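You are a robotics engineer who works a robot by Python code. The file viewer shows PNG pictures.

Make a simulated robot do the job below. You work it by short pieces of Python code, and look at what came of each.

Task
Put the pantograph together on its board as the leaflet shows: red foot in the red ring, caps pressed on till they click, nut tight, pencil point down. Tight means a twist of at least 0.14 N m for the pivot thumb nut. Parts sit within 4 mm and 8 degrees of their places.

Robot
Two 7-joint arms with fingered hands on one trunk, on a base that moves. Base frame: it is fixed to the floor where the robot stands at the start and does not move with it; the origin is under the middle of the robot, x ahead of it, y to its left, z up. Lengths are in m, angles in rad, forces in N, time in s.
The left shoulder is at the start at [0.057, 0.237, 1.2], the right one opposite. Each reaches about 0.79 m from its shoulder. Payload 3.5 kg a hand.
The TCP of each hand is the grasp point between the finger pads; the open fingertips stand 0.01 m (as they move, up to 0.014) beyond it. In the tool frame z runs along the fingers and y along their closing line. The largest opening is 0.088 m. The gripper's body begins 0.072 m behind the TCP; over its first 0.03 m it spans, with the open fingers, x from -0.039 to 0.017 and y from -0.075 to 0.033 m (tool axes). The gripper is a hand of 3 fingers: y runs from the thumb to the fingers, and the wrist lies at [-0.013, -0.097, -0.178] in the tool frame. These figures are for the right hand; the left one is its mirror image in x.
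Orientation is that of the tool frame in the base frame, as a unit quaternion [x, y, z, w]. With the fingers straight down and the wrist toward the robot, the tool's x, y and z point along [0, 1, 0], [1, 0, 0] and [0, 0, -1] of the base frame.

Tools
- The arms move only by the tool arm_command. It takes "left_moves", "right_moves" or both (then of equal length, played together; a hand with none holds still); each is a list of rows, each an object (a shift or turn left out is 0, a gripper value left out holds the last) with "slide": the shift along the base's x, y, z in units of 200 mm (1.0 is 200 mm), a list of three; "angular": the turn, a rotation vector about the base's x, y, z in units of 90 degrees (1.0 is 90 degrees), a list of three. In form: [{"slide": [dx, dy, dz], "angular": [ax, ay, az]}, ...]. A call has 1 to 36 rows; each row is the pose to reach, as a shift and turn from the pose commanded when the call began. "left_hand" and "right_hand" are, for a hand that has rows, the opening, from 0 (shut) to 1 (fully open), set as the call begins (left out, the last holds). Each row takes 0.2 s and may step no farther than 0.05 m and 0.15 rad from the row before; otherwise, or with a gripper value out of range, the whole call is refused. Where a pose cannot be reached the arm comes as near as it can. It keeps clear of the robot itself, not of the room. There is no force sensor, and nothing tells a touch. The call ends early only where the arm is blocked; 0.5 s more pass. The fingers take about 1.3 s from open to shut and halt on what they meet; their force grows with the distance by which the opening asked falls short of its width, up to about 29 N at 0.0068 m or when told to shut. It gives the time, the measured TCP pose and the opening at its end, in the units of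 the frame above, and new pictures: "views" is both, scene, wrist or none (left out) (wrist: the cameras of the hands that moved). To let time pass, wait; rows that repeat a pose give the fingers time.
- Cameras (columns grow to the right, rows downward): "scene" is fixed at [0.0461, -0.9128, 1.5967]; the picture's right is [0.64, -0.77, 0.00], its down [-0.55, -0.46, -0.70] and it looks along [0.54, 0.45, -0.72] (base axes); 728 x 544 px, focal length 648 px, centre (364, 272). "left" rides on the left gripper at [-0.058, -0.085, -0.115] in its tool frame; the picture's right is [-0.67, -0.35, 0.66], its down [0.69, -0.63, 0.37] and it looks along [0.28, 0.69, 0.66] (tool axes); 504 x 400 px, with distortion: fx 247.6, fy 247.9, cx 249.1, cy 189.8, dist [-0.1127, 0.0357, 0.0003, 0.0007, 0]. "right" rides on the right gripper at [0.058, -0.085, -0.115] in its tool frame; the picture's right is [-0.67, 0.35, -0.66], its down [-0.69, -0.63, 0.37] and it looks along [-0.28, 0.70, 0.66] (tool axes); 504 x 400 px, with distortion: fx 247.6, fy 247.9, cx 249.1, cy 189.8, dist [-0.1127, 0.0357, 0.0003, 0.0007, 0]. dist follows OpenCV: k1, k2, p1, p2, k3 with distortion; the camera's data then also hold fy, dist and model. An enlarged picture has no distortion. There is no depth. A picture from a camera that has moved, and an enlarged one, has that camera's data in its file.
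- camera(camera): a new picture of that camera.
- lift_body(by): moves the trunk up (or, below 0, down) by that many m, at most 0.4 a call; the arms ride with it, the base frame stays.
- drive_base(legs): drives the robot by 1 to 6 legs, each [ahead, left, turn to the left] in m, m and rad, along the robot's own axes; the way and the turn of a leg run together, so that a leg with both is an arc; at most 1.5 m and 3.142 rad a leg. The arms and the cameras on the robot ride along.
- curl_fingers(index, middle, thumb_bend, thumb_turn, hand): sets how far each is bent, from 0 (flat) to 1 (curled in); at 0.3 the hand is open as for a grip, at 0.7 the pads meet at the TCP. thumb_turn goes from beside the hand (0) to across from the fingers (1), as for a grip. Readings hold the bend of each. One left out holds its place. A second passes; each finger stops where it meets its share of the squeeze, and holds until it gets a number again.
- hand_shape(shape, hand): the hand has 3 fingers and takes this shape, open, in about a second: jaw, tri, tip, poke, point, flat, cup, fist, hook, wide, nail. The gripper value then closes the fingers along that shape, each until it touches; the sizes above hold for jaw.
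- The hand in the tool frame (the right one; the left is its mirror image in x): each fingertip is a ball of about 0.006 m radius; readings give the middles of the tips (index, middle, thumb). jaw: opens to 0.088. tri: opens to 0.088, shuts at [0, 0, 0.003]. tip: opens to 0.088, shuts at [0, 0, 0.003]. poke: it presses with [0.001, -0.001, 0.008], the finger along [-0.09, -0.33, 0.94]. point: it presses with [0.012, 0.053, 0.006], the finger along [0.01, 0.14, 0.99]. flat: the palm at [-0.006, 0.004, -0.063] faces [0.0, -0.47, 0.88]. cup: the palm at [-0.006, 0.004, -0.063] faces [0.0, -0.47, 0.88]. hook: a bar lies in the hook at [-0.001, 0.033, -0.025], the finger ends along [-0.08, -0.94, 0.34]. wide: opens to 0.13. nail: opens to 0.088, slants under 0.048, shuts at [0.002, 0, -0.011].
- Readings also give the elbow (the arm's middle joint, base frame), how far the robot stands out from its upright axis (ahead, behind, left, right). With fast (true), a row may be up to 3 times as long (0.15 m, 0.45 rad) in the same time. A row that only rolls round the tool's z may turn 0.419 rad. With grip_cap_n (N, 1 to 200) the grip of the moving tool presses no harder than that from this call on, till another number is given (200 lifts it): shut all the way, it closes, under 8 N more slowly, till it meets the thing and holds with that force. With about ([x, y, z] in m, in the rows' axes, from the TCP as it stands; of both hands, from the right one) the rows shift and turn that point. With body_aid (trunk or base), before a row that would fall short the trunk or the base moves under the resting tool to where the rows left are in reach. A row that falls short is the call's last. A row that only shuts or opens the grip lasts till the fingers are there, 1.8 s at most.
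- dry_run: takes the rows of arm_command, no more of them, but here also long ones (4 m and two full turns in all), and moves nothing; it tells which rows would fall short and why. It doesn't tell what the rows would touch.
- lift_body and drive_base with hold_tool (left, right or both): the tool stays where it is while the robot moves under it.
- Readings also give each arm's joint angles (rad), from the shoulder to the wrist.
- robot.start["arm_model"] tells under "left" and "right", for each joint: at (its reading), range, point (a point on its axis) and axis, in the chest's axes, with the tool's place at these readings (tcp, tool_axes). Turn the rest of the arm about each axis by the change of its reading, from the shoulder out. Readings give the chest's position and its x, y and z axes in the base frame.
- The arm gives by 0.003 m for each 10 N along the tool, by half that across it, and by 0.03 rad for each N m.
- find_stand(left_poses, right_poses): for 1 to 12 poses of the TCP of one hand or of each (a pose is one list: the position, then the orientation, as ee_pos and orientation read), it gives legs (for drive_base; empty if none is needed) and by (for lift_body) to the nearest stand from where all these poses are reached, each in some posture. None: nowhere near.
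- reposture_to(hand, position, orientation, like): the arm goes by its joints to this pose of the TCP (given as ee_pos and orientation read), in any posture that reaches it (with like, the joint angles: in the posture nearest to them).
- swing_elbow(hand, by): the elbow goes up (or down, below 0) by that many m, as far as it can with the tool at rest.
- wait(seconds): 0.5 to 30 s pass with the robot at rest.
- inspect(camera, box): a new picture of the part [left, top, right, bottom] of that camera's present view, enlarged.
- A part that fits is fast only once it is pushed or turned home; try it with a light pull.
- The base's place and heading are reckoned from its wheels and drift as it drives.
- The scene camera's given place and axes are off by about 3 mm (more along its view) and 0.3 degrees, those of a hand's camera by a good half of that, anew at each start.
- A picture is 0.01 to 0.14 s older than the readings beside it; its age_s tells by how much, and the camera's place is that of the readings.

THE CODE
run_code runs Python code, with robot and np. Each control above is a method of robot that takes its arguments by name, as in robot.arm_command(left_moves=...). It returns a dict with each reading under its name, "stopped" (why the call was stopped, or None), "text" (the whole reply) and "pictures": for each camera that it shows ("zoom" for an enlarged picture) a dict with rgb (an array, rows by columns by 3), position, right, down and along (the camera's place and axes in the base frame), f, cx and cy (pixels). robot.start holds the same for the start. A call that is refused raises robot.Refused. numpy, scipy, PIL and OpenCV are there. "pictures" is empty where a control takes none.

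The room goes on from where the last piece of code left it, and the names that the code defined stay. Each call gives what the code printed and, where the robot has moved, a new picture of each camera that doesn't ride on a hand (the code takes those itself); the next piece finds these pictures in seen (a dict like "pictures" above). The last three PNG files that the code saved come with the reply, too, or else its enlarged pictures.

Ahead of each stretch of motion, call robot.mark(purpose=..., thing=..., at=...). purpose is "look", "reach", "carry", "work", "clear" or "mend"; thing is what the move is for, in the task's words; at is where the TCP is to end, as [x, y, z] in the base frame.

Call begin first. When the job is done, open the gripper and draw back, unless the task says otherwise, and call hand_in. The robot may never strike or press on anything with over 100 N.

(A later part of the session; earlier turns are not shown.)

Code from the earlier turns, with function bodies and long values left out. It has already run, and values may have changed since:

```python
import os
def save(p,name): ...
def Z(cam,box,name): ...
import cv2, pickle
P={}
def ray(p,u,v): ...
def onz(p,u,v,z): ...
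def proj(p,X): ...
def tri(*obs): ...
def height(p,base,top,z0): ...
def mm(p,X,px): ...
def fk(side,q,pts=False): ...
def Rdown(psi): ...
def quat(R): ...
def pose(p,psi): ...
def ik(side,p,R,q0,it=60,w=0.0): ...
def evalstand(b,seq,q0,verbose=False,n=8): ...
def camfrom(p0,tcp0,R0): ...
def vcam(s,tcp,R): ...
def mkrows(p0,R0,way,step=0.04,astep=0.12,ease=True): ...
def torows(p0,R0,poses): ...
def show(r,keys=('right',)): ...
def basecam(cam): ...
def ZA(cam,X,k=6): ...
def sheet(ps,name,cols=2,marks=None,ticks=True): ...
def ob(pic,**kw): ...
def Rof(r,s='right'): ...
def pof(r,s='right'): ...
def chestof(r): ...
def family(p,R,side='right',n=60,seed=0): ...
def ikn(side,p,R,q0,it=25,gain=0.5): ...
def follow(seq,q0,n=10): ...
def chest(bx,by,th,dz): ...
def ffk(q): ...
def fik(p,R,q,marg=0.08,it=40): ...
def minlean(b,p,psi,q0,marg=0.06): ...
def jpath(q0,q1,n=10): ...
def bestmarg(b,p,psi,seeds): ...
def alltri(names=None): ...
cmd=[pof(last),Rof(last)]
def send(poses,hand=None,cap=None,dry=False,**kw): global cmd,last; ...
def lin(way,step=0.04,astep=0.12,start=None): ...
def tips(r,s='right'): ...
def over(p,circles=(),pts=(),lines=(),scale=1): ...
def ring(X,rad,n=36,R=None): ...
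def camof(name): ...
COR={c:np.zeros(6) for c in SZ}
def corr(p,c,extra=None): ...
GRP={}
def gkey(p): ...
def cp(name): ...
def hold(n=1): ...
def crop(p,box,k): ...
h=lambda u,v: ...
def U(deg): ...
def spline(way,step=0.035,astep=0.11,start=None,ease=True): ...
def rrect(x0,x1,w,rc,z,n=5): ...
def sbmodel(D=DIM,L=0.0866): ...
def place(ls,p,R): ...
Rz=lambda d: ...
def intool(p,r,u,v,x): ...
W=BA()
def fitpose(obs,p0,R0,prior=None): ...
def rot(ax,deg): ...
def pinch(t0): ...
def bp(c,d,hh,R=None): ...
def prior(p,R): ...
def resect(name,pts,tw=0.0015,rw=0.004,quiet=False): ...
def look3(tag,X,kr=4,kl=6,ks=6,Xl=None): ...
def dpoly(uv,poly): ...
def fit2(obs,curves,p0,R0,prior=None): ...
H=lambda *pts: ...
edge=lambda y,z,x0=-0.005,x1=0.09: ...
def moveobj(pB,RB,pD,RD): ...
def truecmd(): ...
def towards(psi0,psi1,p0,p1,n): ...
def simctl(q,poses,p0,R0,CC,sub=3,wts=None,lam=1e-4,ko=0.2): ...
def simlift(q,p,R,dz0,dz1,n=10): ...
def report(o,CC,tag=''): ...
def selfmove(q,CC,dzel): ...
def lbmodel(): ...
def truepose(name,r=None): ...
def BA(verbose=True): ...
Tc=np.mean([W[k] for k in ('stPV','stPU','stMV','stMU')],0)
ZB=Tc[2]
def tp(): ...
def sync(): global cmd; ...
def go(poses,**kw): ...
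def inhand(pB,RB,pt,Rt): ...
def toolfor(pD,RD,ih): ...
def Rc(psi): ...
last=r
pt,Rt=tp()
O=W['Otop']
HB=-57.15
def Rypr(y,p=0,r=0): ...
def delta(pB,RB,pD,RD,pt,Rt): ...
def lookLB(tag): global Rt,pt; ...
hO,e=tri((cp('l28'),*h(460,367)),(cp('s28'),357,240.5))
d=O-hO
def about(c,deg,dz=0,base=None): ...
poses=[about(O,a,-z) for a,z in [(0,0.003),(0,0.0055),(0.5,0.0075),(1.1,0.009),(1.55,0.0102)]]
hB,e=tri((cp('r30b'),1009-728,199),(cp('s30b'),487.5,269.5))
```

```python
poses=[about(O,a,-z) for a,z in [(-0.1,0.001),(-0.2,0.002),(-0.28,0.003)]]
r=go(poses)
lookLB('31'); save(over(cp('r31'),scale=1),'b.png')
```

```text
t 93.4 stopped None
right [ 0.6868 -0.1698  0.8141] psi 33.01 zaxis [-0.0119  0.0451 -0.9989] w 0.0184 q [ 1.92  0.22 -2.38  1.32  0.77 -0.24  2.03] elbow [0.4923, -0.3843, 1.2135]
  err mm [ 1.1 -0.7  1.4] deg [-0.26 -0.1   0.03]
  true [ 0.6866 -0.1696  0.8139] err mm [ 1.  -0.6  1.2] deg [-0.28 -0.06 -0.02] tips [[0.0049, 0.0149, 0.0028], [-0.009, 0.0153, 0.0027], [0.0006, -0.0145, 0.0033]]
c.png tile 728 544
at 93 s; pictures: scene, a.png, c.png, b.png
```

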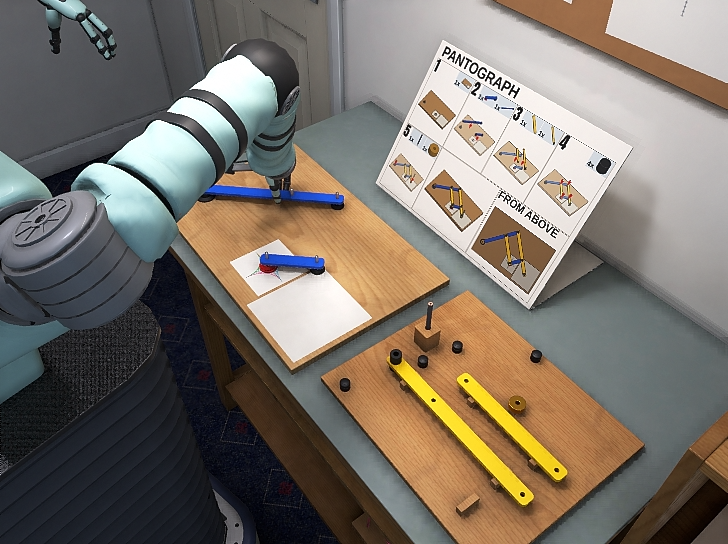

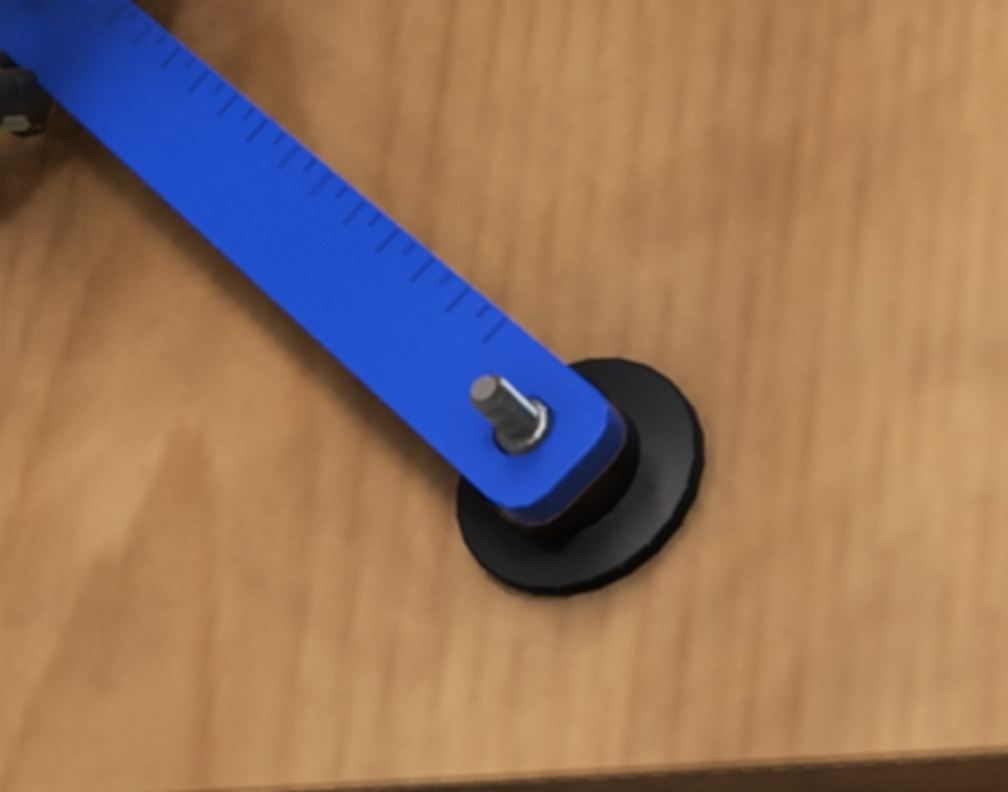

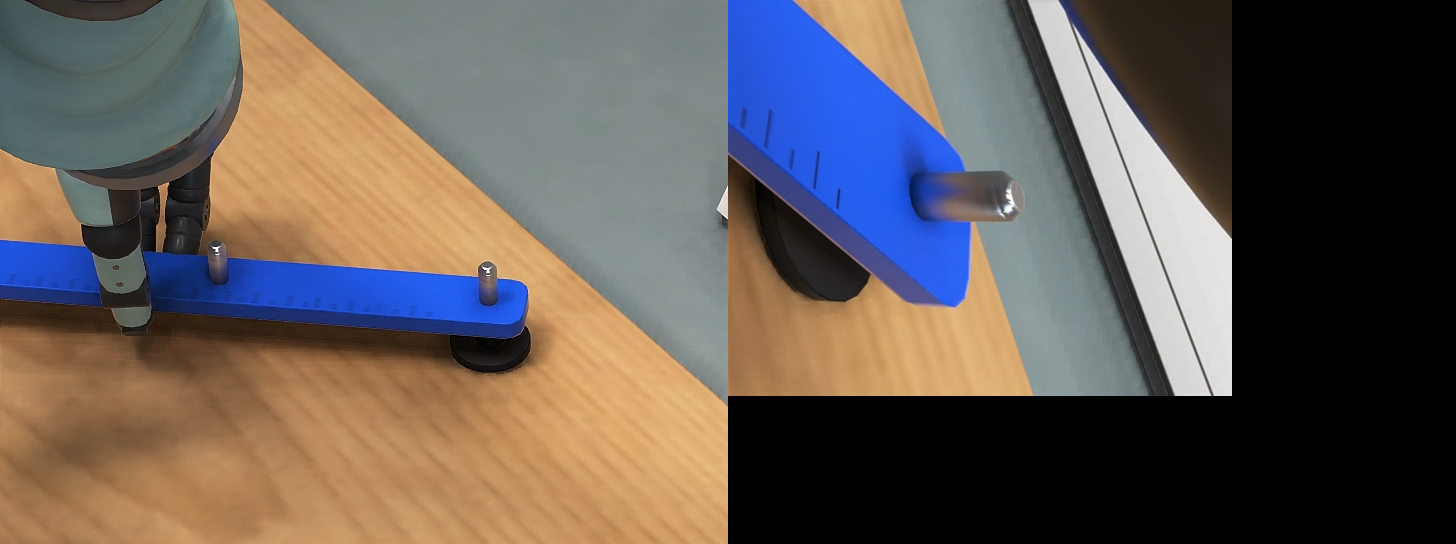

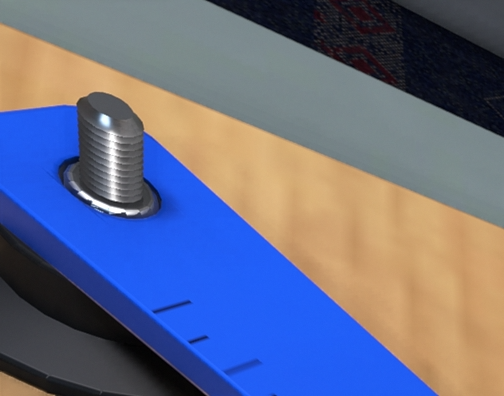

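```python
def spac(hA,hB):
    print('AT %.1f BC %.1f'%(1000*np.linalg.norm((hA-W['Tp'])[:2]),1000*np.linalg.norm((hB-W['Cp'])[:2])),'heading',np.degrees(np.arctan2(*(hB-O)[[1,0]])))
hB,e=tri((cp('r31b'),1018-728,196),(cp('s31b'),487,265.5));print('B',hB,e)
hA=onz(cp('s31b'),216.5,244,hB[2]); print(hA); spac(hA,hB)
hA=onz(cp('s31b'),216.5,244,0.8298);hB=onz(cp('s31b'),487,265.5,0.8298); spac(hA,hB)
```

```text
B [ 0.7476 -0.2627  0.8294] [0.0005, 0.0005]
[ 0.7014 -0.1895  0.8294]
AT 175.8 BC 173.6 heading -56.99349292801029
AT 175.4 BC 173.8 heading -56.930492043235944
at 93 s; pictures: none, as the robot has not moved
```

```python
r=go([about(O,-0.5,0.0008)])
lookLB('32'); os.remove('a.png'); os.remove('b.png')
```

```text
t 93.8 stopped None
right [ 0.6862 -0.1716  0.8148] psi 32.34 zaxis [-0.0126  0.0434 -0.999 ] w 0.0184 q [ 1.92  0.22 -2.37  1.33  0.77 -0.26  2.04] elbow [0.4898, -0.3831, 1.215]
  err mm [ 1.6 -1.8  1.3] deg [-0.37 -0.02 -0.14]
  true [ 0.6858 -0.1705  0.8152] err mm [ 1.2 -0.7  1.7] deg [-0.35 -0.1  -0.  ] tips [[0.0049, 0.0149, 0.0028], [-0.009, 0.0153, 0.0027], [0.0006, -0.0145, 0.0033]]
c.png tile 728 544
at 94 s; pictures: scene, c.png
```

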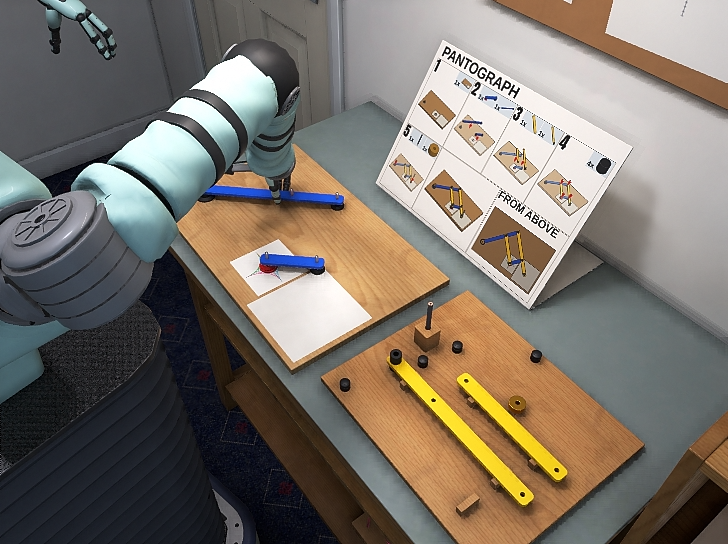

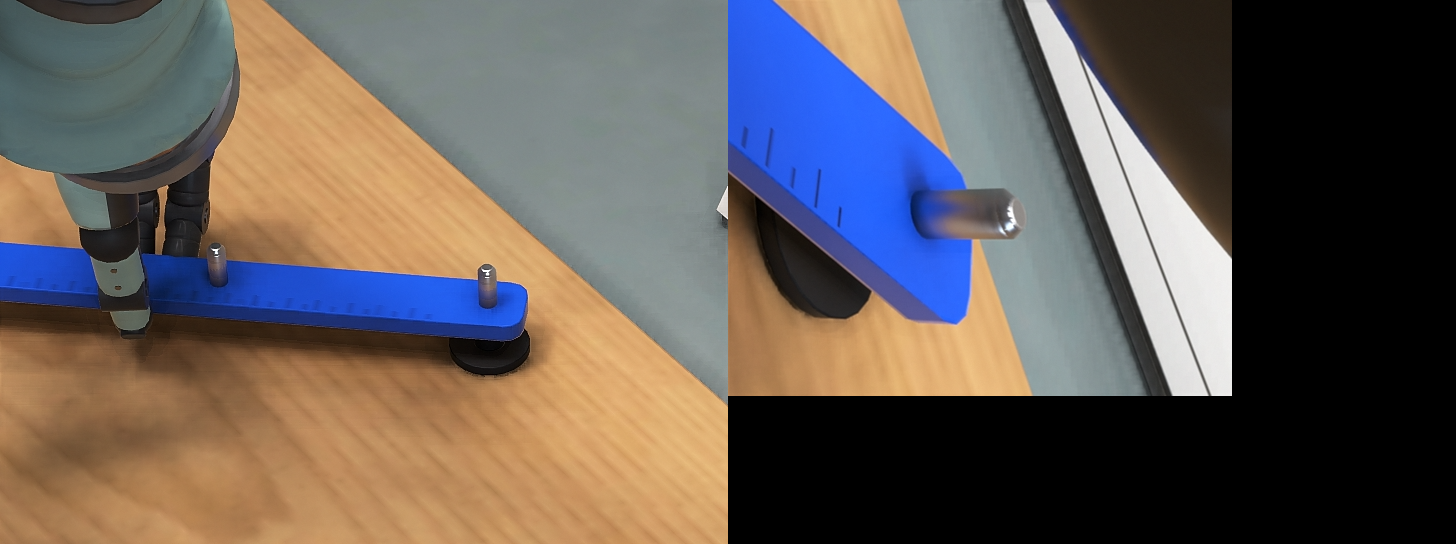

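```python
robot.mark(purpose='clear',thing='long blue bar',at=(cmd[0]+[0,0,0.05]).tolist())
r=go(hold(1),hand=0.36)
ds=(W['sy1']-W['sy2']);ds/=np.linalg.norm(ds); hs=np.degrees(np.arctan2(ds[1],ds[0])); psS=hs-90
gs=(W['sy1']+W['sy2'])/2+[0,0,-0.002]; print(gs,psS)
A_=np.array([0.7007,-0.1904,0.8298]); hy=np.degrees(np.arctan2(*(W['Tp']-A_)[[1,0]]))%360; psY=hy-90; ms=(A_+W['Tp'])/2; print(hy,ms)
CC1=chestof(last); qn=np.array(last['right_joint angles'])
wayE=[(cmd[0]+[0,0,0.03],cmd[1],0.015),((0.66,-0.24,0.885),Rdown(28),0.035),((0.535,-0.50,0.915),Rdown(8),0.045),((0.525,-0.68,0.90),Rdown(-8),0.045),(gs+[0,0.003,0.045],Rdown(psS),0.03),(gs+[0,0,0.02],Rdown(psS),0.013)]
psE=spline(wayE); oE=simctl(qn,psE,*cmd,CC1); report(oE,CC1,'reach'); print(len(psE))
wayF=[(gs+[0,0,0.05],Rdown(psS)),((0.55,-0.72,0.91),Rdown(0)),((0.58,-0.5,0.92),Rdown(55)),(ms+[0,-0.02,0.05],Rdown(psY-8)),(ms+[0,0,0.015],Rdown(psY))]
psF=spline(wayF,start=psE[-1]); oF=simctl(oE[-1][0],psF,*psE[-1],CC1); report(oF,CC1,'carry')
send(psE,dry=True)
```

```text
t 95.2 stopped None
right [ 0.6849 -0.1698  0.8137] psi 32.50 zaxis [-0.0127  0.0434 -0.999 ] w 0.0309 q [ 1.92  0.22 -2.37  1.33  0.77 -0.26  2.04] elbow [0.4898, -0.3831, 1.215]
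  err mm [ 0.3 -0.   0.2] deg [-0.37 -0.03  0.02]
  true [ 0.6852 -0.1703  0.8147] err mm [ 0.6 -0.6  1.2] deg [-0.35 -0.05  0.01] tips [[0.005, 0.0214, 0.0036], [-0.0087, 0.0221, 0.0037], [-0.0002, -0.0215, 0.003]]
[ 0.5381 -0.7644  0.8103] -13.896642001848221
209.86510655333709 [ 0.6249 -0.2339  0.8298]
reach end [ 1.51  1.76 -2.26  1.74  0.4  -0.22  1.76] maxerr 0.000 minmarg [0.79 0.58 0.   0.13 1.9  2.09 0.73] maxstep 0.22 elbow z min 1.23
20
carry end [ 1.55  0.55 -1.7   1.15  2.76 -1.18 -1.25] maxerr 0.000 minmarg [0.9  0.63 0.   0.53 0.1  1.68 1.67] maxstep 0.61 elbow z min 1.14
20 every row is in reach
right fingertips at the last pose, as now bent (base frame): [[0.56, -0.766, 0.828], [0.557, -0.779, 0.828], [0.516, -0.76, 0.828]]
at 95 s; pictures: scene
```

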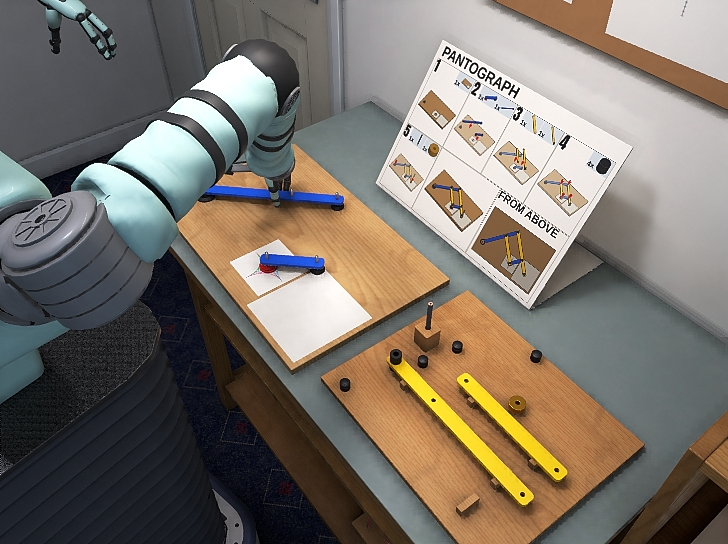

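```python
robot.mark(purpose='reach',thing='short yellow bar',at=gs.tolist())
r=go(psE)
def ymodel(L=0.1732,holes=(0,0.1732)):
    return [rrect(-0.012,L+0.012,0.011,0.006,-0.006),rrect(-0.012,L+0.012,0.011,0.006,0)]+[ring((x,0,0),0.00335) for x in holes]
pt,Rt=tp(); ls=place(ymodel(),W['sy2'],Rz(hs)); cs=[(pt+Rt@np.array(t),0.006) for t in last['right_fingertips']]
P['r33']=ZA('right',gs+ds*0.03,2.2); save(over(cp('r33'),cs,lines=ls,scale=2),'a.png')
XB=np.r_[(O+U(HB)*0.22)[:2],0.825]; P['s33']=ZA('scene',XB,6);P['l33']=ZA('left',XB,6);P['l33c']=ZA('left',Tc+U(HB)*0.043+[0,0,0.025],6)
save(over(P['s33'],scale=2),'b.png');save(over(P['l33'],scale=2),'c.png')
```

```text
t 100.3 stopped None
right [ 0.5383 -0.7663  0.8324] psi -13.97 zaxis [-0.0068  0.0023 -1.    ] w 0.0313 q [ 1.33  1.78 -2.05  1.75  0.59 -0.24  1.56] elbow [0.2537, -0.7439, 1.228]
  err mm [ 0.2 -1.9  2.1] deg [ 0.13  0.39 -0.07]
  true [ 0.5383 -0.7667  0.8311] err mm [ 0.2 -2.3  0.8] deg [ 0.03  0.22 -0.11] tips [[0.005, 0.0214, 0.0036], [-0.0087, 0.0221, 0.0037], [-0.0002, -0.0215, 0.003]]
at 100 s; pictures: scene, a.png, b.png, c.png
```

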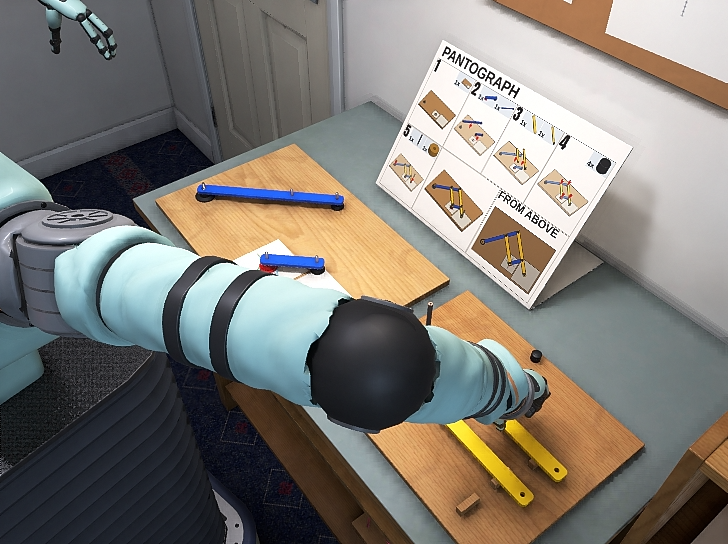

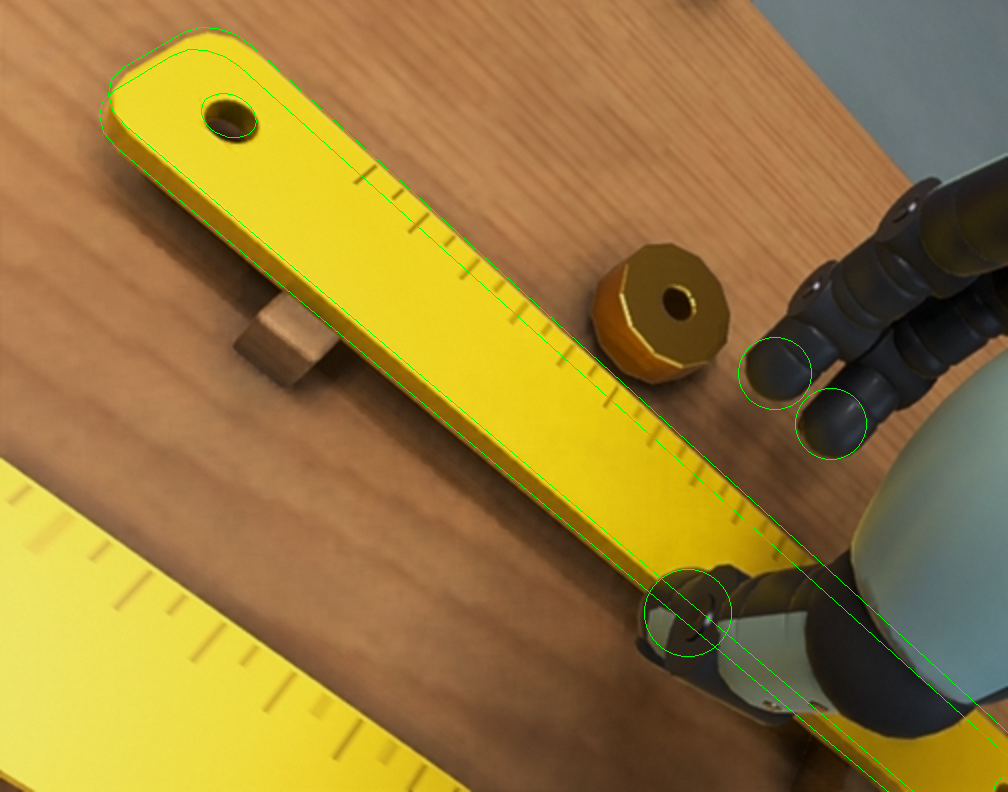

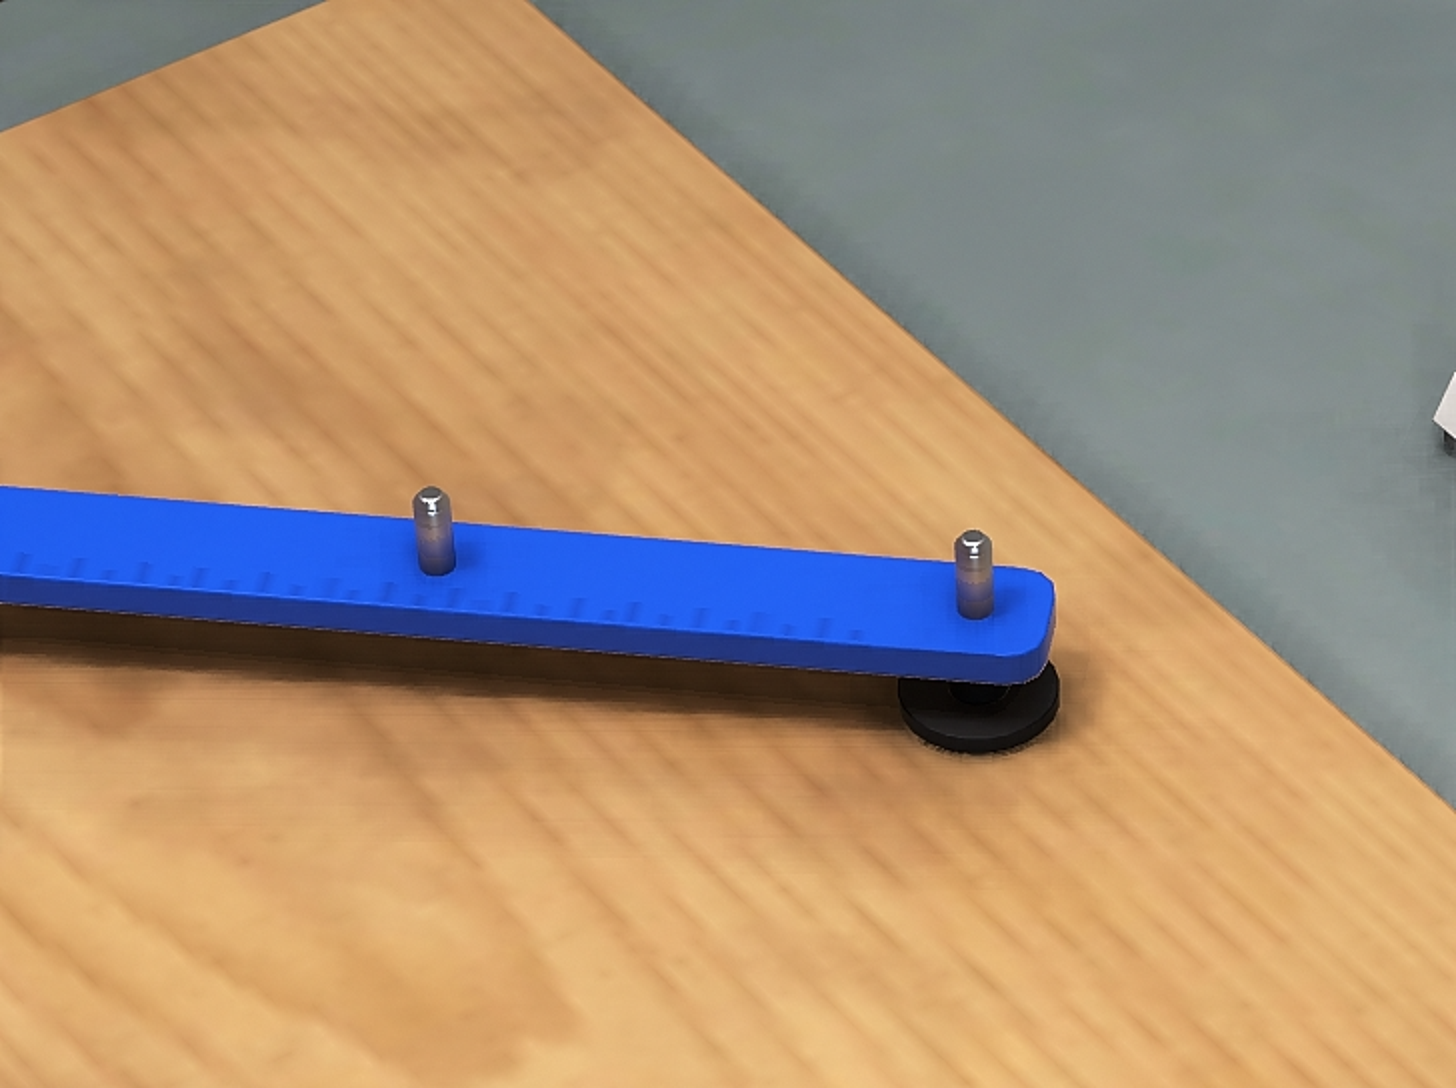

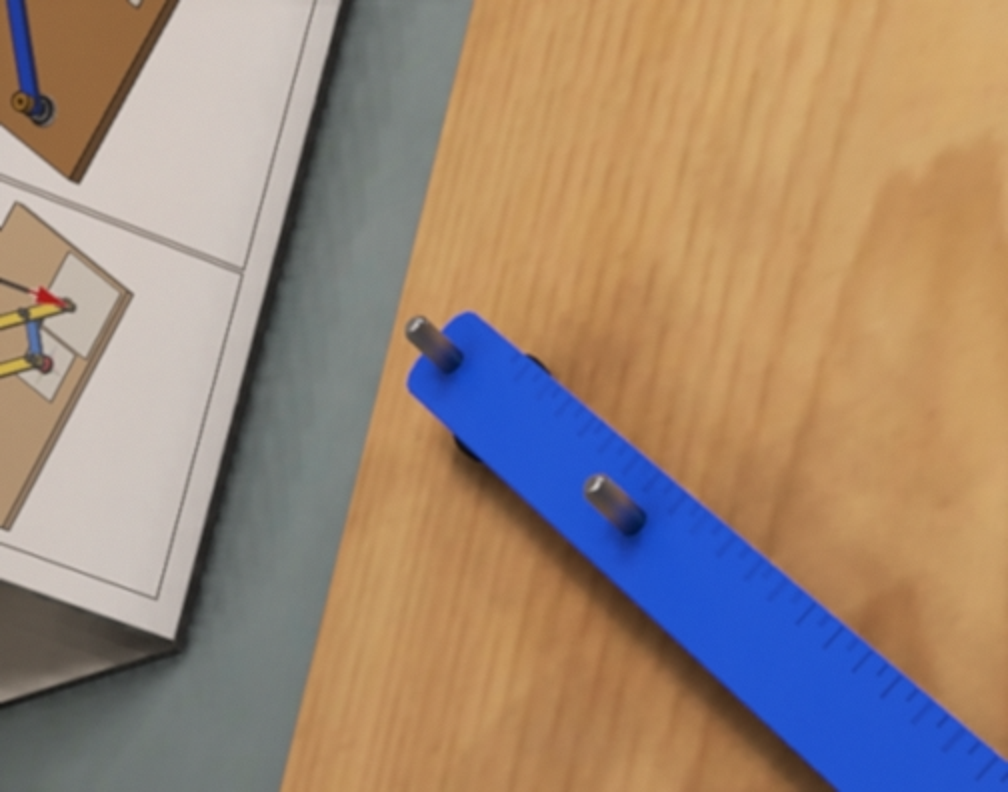

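```python
LDEF=np.r_[0.0001,-0.0001,0,np.radians([0.07,0.07,-0.015])]
def cp(name):
    p=P[name]; c=camof(name); return corr(p,COR[c],GRP.get(gkey(p),LDEF if c=='left' else None))
W['Ap'],e=tri((cp('s33'),*h(431,494)),(cp('l33'),*h(595,483))); W['Bp'],e2_=tri((cp('s33'),*h(973,538)),(cp('l33'),*h(414,324)))
print(W['Ap'],e,W['Bp'],e2_); spac(W['Ap'],W['Bp'])
print(proj(cp('l33c'),W['Tp'])*2+0.5)
gs[2]=0.8100
r=go(lin([(gs+[0,0.0015,0.008],Rdown(psS),0.007),(gs+[0,0.0015,0],Rdown(psS),0.004)]))
```

```text
[ 0.6978 -0.1918  0.8305] [0.0011, 0.0011] [ 0.7445 -0.2647  0.8305] [0.001, 0.001]
AT 171.6 BC 169.9 heading -57.79221636591405
[585.9188 436.0005]
t 101.4 stopped None
right [ 0.5377 -0.7643  0.811 ] psi -13.97 zaxis [-0.0068  0.0023 -1.    ] w 0.0313 q [ 1.18  1.73 -1.92  1.73  0.42 -0.25  1.74] elbow [0.2569, -0.7455, 1.2157]
  err mm [-0.4 -1.4  1. ] deg [ 0.13  0.39 -0.07]
  true [ 0.5383 -0.7634  0.8117] err mm [ 0.2 -0.5  1.7] deg [ 0.11  0.12 -0.05] tips [[0.005, 0.0214, 0.0036], [-0.0087, 0.0221, 0.0037], [-0.0002, -0.0215, 0.003]]
at 101 s; pictures: scene
```

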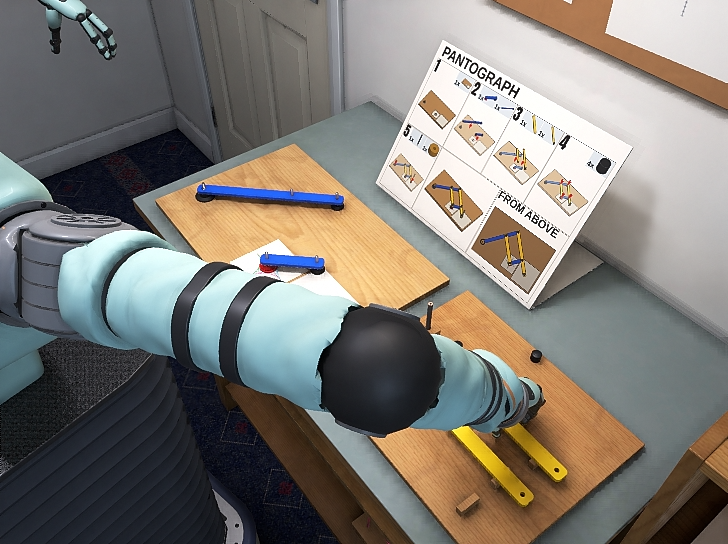

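```python
r=go([(cmd[0]+[0,0,-0.0016],cmd[1])])
pt,Rt=tp(); cs=[(pt+Rt@np.array(t),0.006) for t in last['right_fingertips']]
P['r34']=ZA('right',gs+ds*0.03,2.2); save(over(cp('r34'),cs,lines=ls,scale=2),'a.png')
save(over(cp('l33c'),pts=[W[k] for k in ('stPU','stPV','stMU','stMV','pd','pc','Tp','Cp')],scale=2),'b.png')
print(P['l33c']['position'],P['l26c']['position'],P['l33c']['along'],P['l26c']['along'],last['robot x, y, heading'])
```

```text
t 101.8 stopped None
right [ 0.5373 -0.7656  0.807 ] psi -13.97 zaxis [-0.0068  0.0023 -1.    ] w 0.0313 q [ 1.16  1.73 -1.91  1.72  0.4  -0.25  1.75] elbow [0.2608, -0.7499, 1.2099]
  err mm [-0.8 -2.7 -1.4] deg [ 0.13  0.39 -0.07]
  true [ 0.5377 -0.7641  0.8074] err mm [-0.4 -1.2 -1. ] deg [ 0.03  0.21 -0.06] tips [[0.005, 0.0214, 0.0036], [-0.0087, 0.0221, 0.0037], [-0.0002, -0.0215, 0.003]]
[0.4574 0.1956 1.166 ] [0.4586 0.1983 1.166 ] [ 0.5957 -0.4558 -0.6613] [ 0.5962 -0.4566 -0.6603] [0.1274, -0.2179, -0.0]
at 102 s; pictures: scene, a.png, b.png
```

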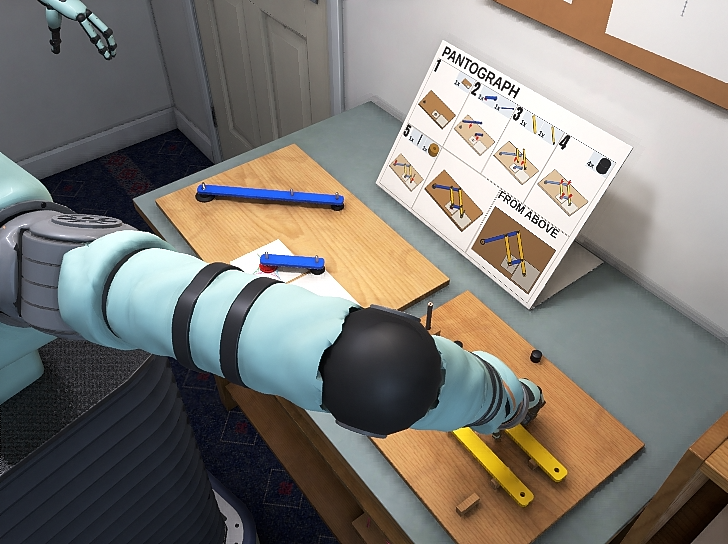

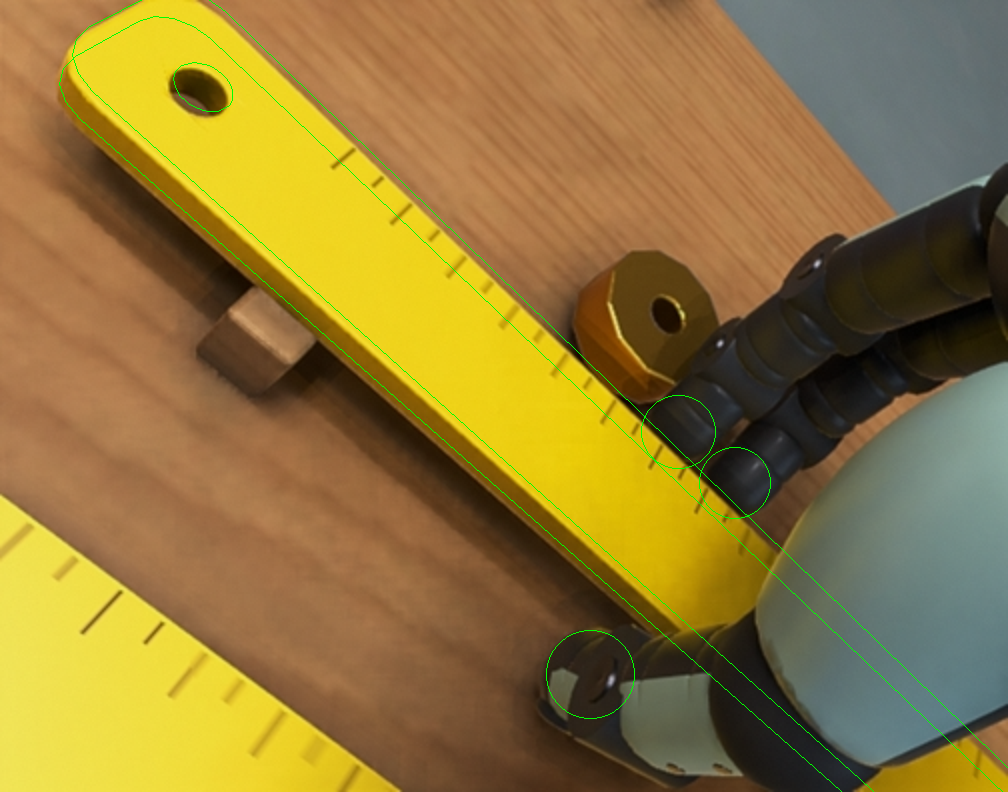

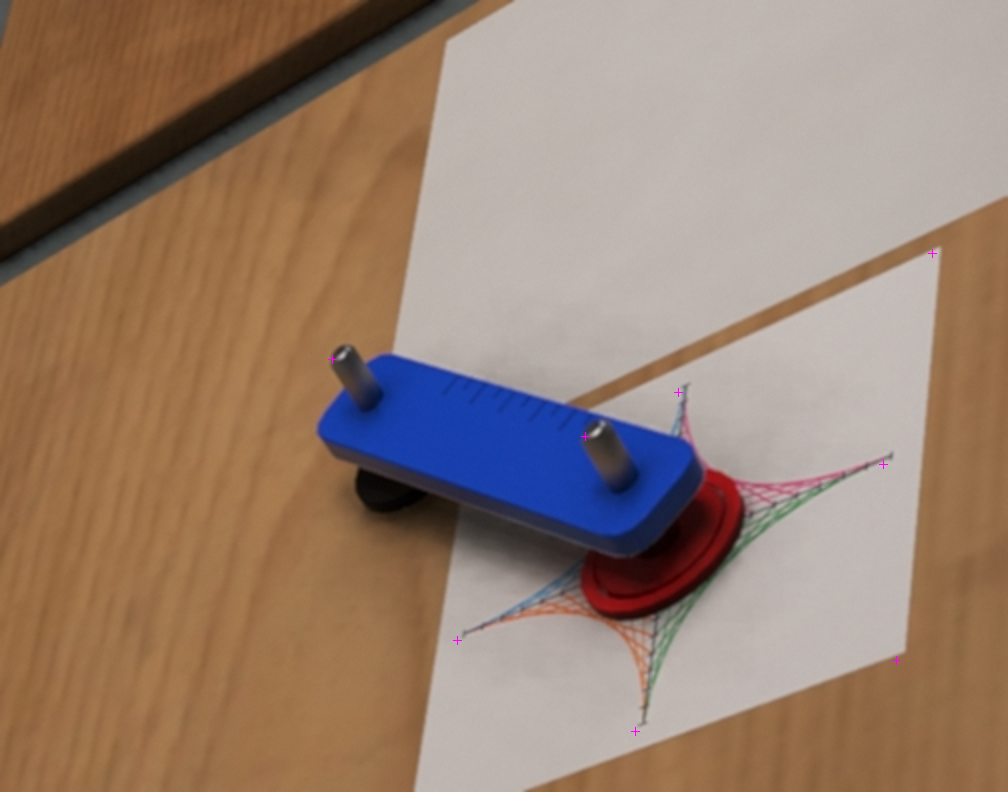

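```python
def gray(p): return cv2.cvtColor(p['rgb'],cv2.COLOR_RGB2GRAY).astype(np.float32)
def match(ref,new,X,half=14,search=14,z=None):
    """find world point X (on a level plane) of picture ref in picture new"""
    uv=proj(new,X); Hh,Ww=new['rgb'].shape[:2]; m=half+search
    u0,v0=int(round(uv[0])),int(round(uv[1]))
    if u0-m<0 or v0-m<0 or u0+m>=Ww or v0+m>=Hh: return None
    g=np.arange(-half,half+1); UU,VV=np.meshgrid(u0+g,v0+g)
    d=new['along']+((UU-new['cx'])/new['f'])[...,None]*new['right']+((VV-new['cy'])/new['f'])[...,None]*new['down']
    Xw=new['position']+d*((X[2]-new['position'][2])/d[...,2])[...,None]
    q=proj(ref,Xw.reshape(-1,3)).reshape(len(g),len(g),2).astype(np.float32)
    if q.min()<1 or q[...,0].max()>ref['rgb'].shape[1]-2 or q[...,1].max()>ref['rgb'].shape[0]-2: return None
    T=cv2.remap(gray(ref),q[...,0],q[...,1],cv2.INTER_CUBIC)
    Sx=cv2.matchTemplate(gray(new)[v0-m:v0+m+1,u0-m:u0+m+1],T,cv2.TM_CCOEFF_NORMED); j,i=np.unravel_index(Sx.argmax(),Sx.shape)
    if not(0<i<2*search and 0<j<2*search): return None
    sub=lambda a,b,c:0.5*(a-c)/(a-2*b+c)
    return uv+np.array([i-search+sub(*Sx[j,i-1:i+2]),j-search+sub(*Sx[j-1:j+2,i])]),Sx[j,i]
STAR=('stPU','stPV','stMU','stMV','pd','pc','pa','pb')
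def autoleft(name):
    GRP.pop(gkey(P[name]),None); new=cp(name); pts={}
    for k in STAR:
        for rn in ('l26c','l3a'):
            m=match(cp(rn),new,W[k])
            if m and m[1]>0.85: pts[k]=tuple(m[0]); break
    if len(pts)>=2: resect(name,pts,tw=0.001,quiet=False)
    else: print('autoleft: only',list(pts))
autoleft('l33c')
W['Ap'],e=tri((cp('s33'),*h(431,494)),(cp('l33'),*h(595,483))); W['Bp'],e2_=tri((cp('s33'),*h(973,538)),(cp('l33'),*h(414,324)))
print(W['Ap'],e,W['Bp'],e2_); spac(W['Ap'],W['Bp'])
resect('r34',{'sy1':h(199,91),'nut':h(667,314)},tw=0.001,rw=0.002); print(truepose('r34')[0])
resect('r33',{'sy1':h(231,120),'nut':h(680,303)},tw=0.001,rw=0.002); print(truepose('r33')[0])
```

```text
resect [-1.3  0.2 -0.8  0.4 -0.5 -0.3 -1.  -0.6 -0.4  0.2 -0.7 -0.9  4.8  1. ] [-0.7 -0.2  0.8] [-0.04  0.06  0.  ]
[ 0.6988 -0.1911  0.83  ] [0.0006, 0.0006] [ 0.7456 -0.2639  0.8298] [0.0006, 0.0006]
AT 172.8 BC 171.3 heading -57.501394994228555
resect [-0.1 -0.2  0.3  0. ] [ 0.5 -0.5 -0.2] [0.01 0.02 0.01]
[ 0.5381 -0.7642  0.8081]
resect [ 0.2  0.  -0.5 -0.3] [-0.5 -0.7  0.3] [ 0.03 -0.02  0.01]
[ 0.539  -0.766   0.8308]
at 102 s; pictures: none, as the robot has not moved
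```

```python
def autoleft(name,extra=None):
    GRP.pop(gkey(P[name]),None); new=cp(name); pts={}
    for k in STAR[:-1]:
        for rn in ('l26c','l3a'):
            m=match(cp(rn),new,W[k])
            if m and m[1]>0.88: pts[k]=tuple(m[0]); break
    while len(pts)>=1:
        resect(name,pts,tw=0.001,quiet=True); er={k:np.linalg.norm(proj(cp(name),W[k])-v) for k,v in pts.items()}; k=max(er,key=er.get)
        if er[k]<1.3: print('left resected',{k:round(v,1) for k,v in er.items()}); return
        pts.pop(k)
    print('autoleft failed')
autoleft('l33c')
W['Ap'],e=tri((cp('s33'),*h(431,494)),(cp('l33'),*h(595,483))); W['Bp'],e2_=tri((cp('s33'),*h(973,538)),(cp('l33'),*h(414,324)))
print(W['Ap'],e,W['Bp'],e2_); spac(W['Ap'],W['Bp'])
r=go([(cmd[0]+[0,0,0.0017],cmd[1])])
pt,Rt=tp(); cs=[(pt+Rt@np.array(t),0.006) for t in last['right_fingertips']]
P['r35']=ZA('right',gs+ds*0.03,2.2); save(over(cp('r35'),cs,lines=ls,scale=2),'a.png')
```

```text
left resected {'stPU': np.float64(0.4), 'stPV': np.float64(0.4), 'stMU': np.float64(0.2), 'stMV': np.float64(0.3), 'pd': np.float64(0.3), 'pc': np.float64(0.5)}
[ 0.699  -0.191   0.8301] [0.0004, 0.0004] [ 0.7459 -0.2639  0.83  ] [0.0003, 0.0003]
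AT 173.0 BC 171.6 heading -57.43786398565181
t 102.5 stopped None
right [ 0.5366 -0.7655  0.8116] psi -13.97 zaxis [-0.004   0.0019 -1.    ] w 0.0313 q [ 1.17  1.74 -1.92  1.72  0.41 -0.25  1.74] elbow [0.2607, -0.7453, 1.2145]
  err mm [-1.5 -2.6  1.5] deg [ 0.11  0.23 -0.07]
  true [ 0.5371 -0.7645  0.811 ] err mm [-1.1 -1.6  0.9] deg [-0.04  0.13 -0.04] tips [[0.005, 0.0214, 0.0036], [-0.0087, 0.0221, 0.0037], [-0.0002, -0.0215, 0.003]]
at 102 s; pictures: scene, a.png
```

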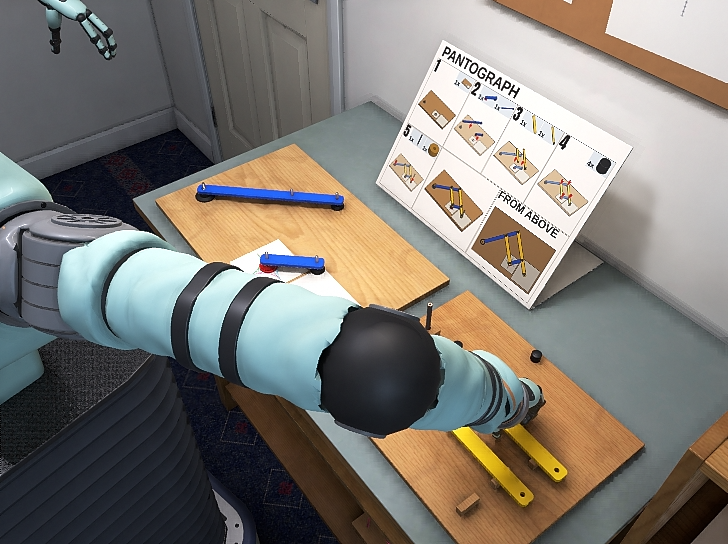

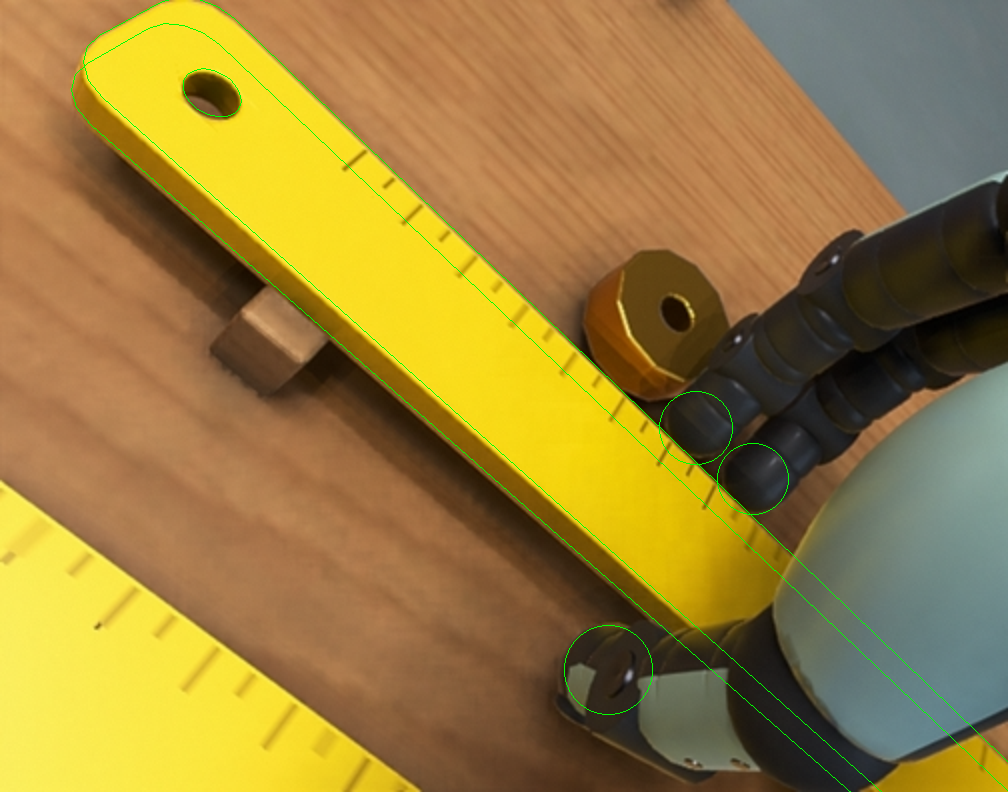

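```python
import inspect as _i
print(ds,hs,O,Tc,ZB,HB)
print(W.keys())
P['r70']=robot.camera(camera='right')['pictures']['right']; P['s70']=robot.camera(camera='scene')['pictures']['scene']
save(over(P['r70'],scale=2),'a.png'); save(over(P['s70'],scale=2),'b.png')
```

```text
[ 0.2402  0.9707 -0.    ] 76.10335799815178 [ 0.6062 -0.0451  0.8284] [ 0.5494 -0.2782  0.7956] 0.7956065359820176 -57.15
dict_keys(['Osh', 'Otop', 'lbA', 'lbB', 'lyB', 'lyC', 'lyP', 'pa', 'pb', 'pc', 'pd', 'pen', 'sbC', 'sbT', 'stMU', 'stMV', 'stPU', 'stPV', 'sy1', 'sy2', 'tipI3', 'tipM3', 'trayFar', 'sbT2', 'tick9', 'tick7', 'tPV9', 'Tp', 'Cp', 'lbH', 'nut', 'Ap', 'Bp'])
at 102 s; pictures: a.png, b.png
```

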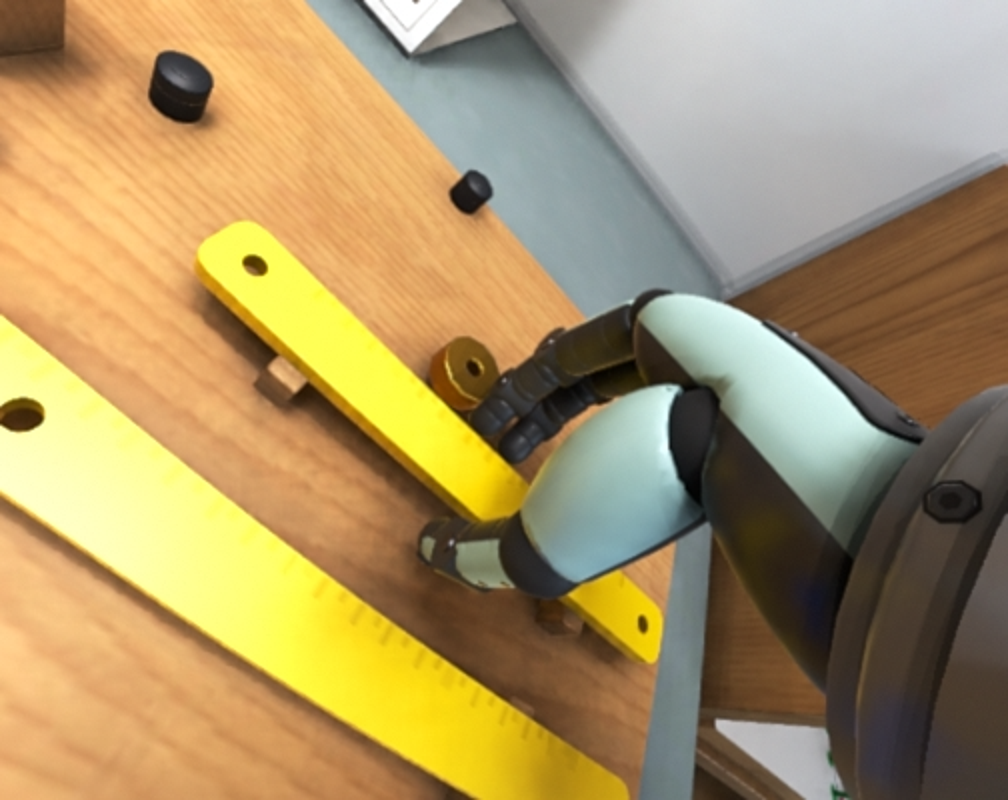

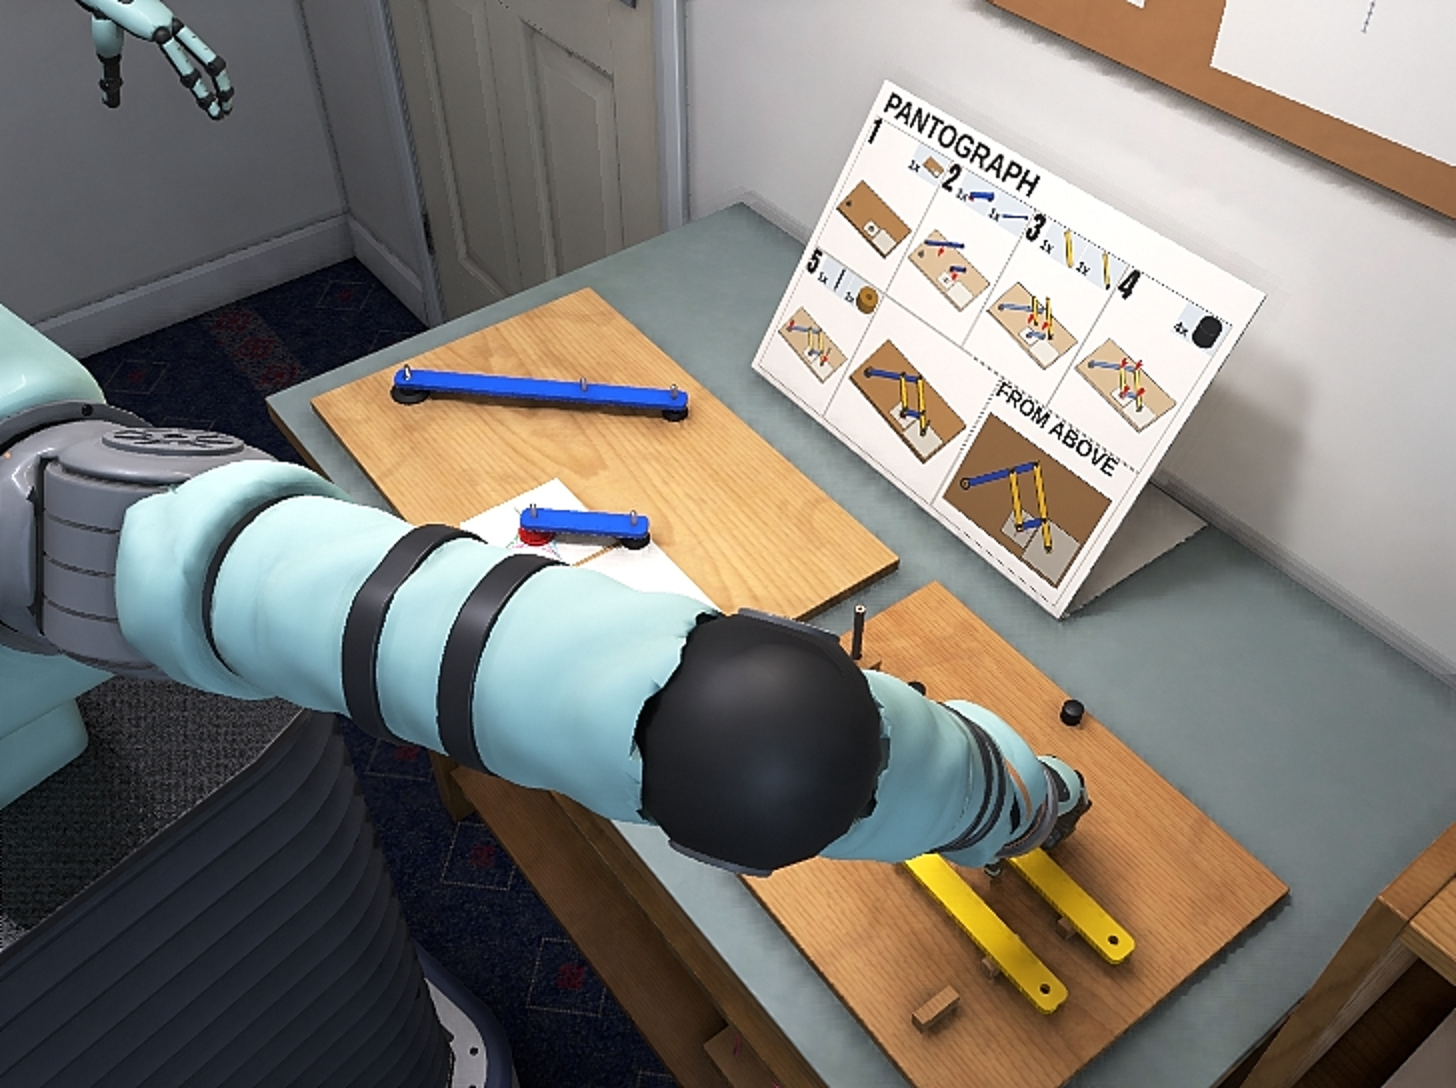

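```python
r=go(hold(1),hand=0.0,cap=7)
print(r['right_grip_width'])
P['r71']=robot.camera(camera='right')['pictures']['right']
save(over(P['r71'],scale=2),'a.png')
print(W['Ap'],W['Tp'],ms)
```

```text
t 103.6 stopped None
right [ 0.5363 -0.7655  0.8118] psi -13.97 zaxis [-0.004   0.0019 -1.    ] w 0.017 q [ 1.17  1.74 -1.92  1.72  0.41 -0.25  1.74] elbow [0.2607, -0.7453, 1.2145]
  err mm [-1.8 -2.6  1.7] deg [ 0.11  0.23 -0.07]
  true [ 0.5369 -0.7645  0.8111] err mm [-1.2 -1.7  1. ] deg [-0.05  0.14 -0.02] tips [[0.0046, 0.0171, 0.0034], [-0.0087, 0.016, 0.0041], [0.0007, -0.0142, 0.0019]]
0.017
[ 0.699  -0.191   0.8301] [ 0.5491 -0.2775  0.8298] [ 0.6249 -0.2339  0.8298]
at 104 s; pictures: scene, a.png
```

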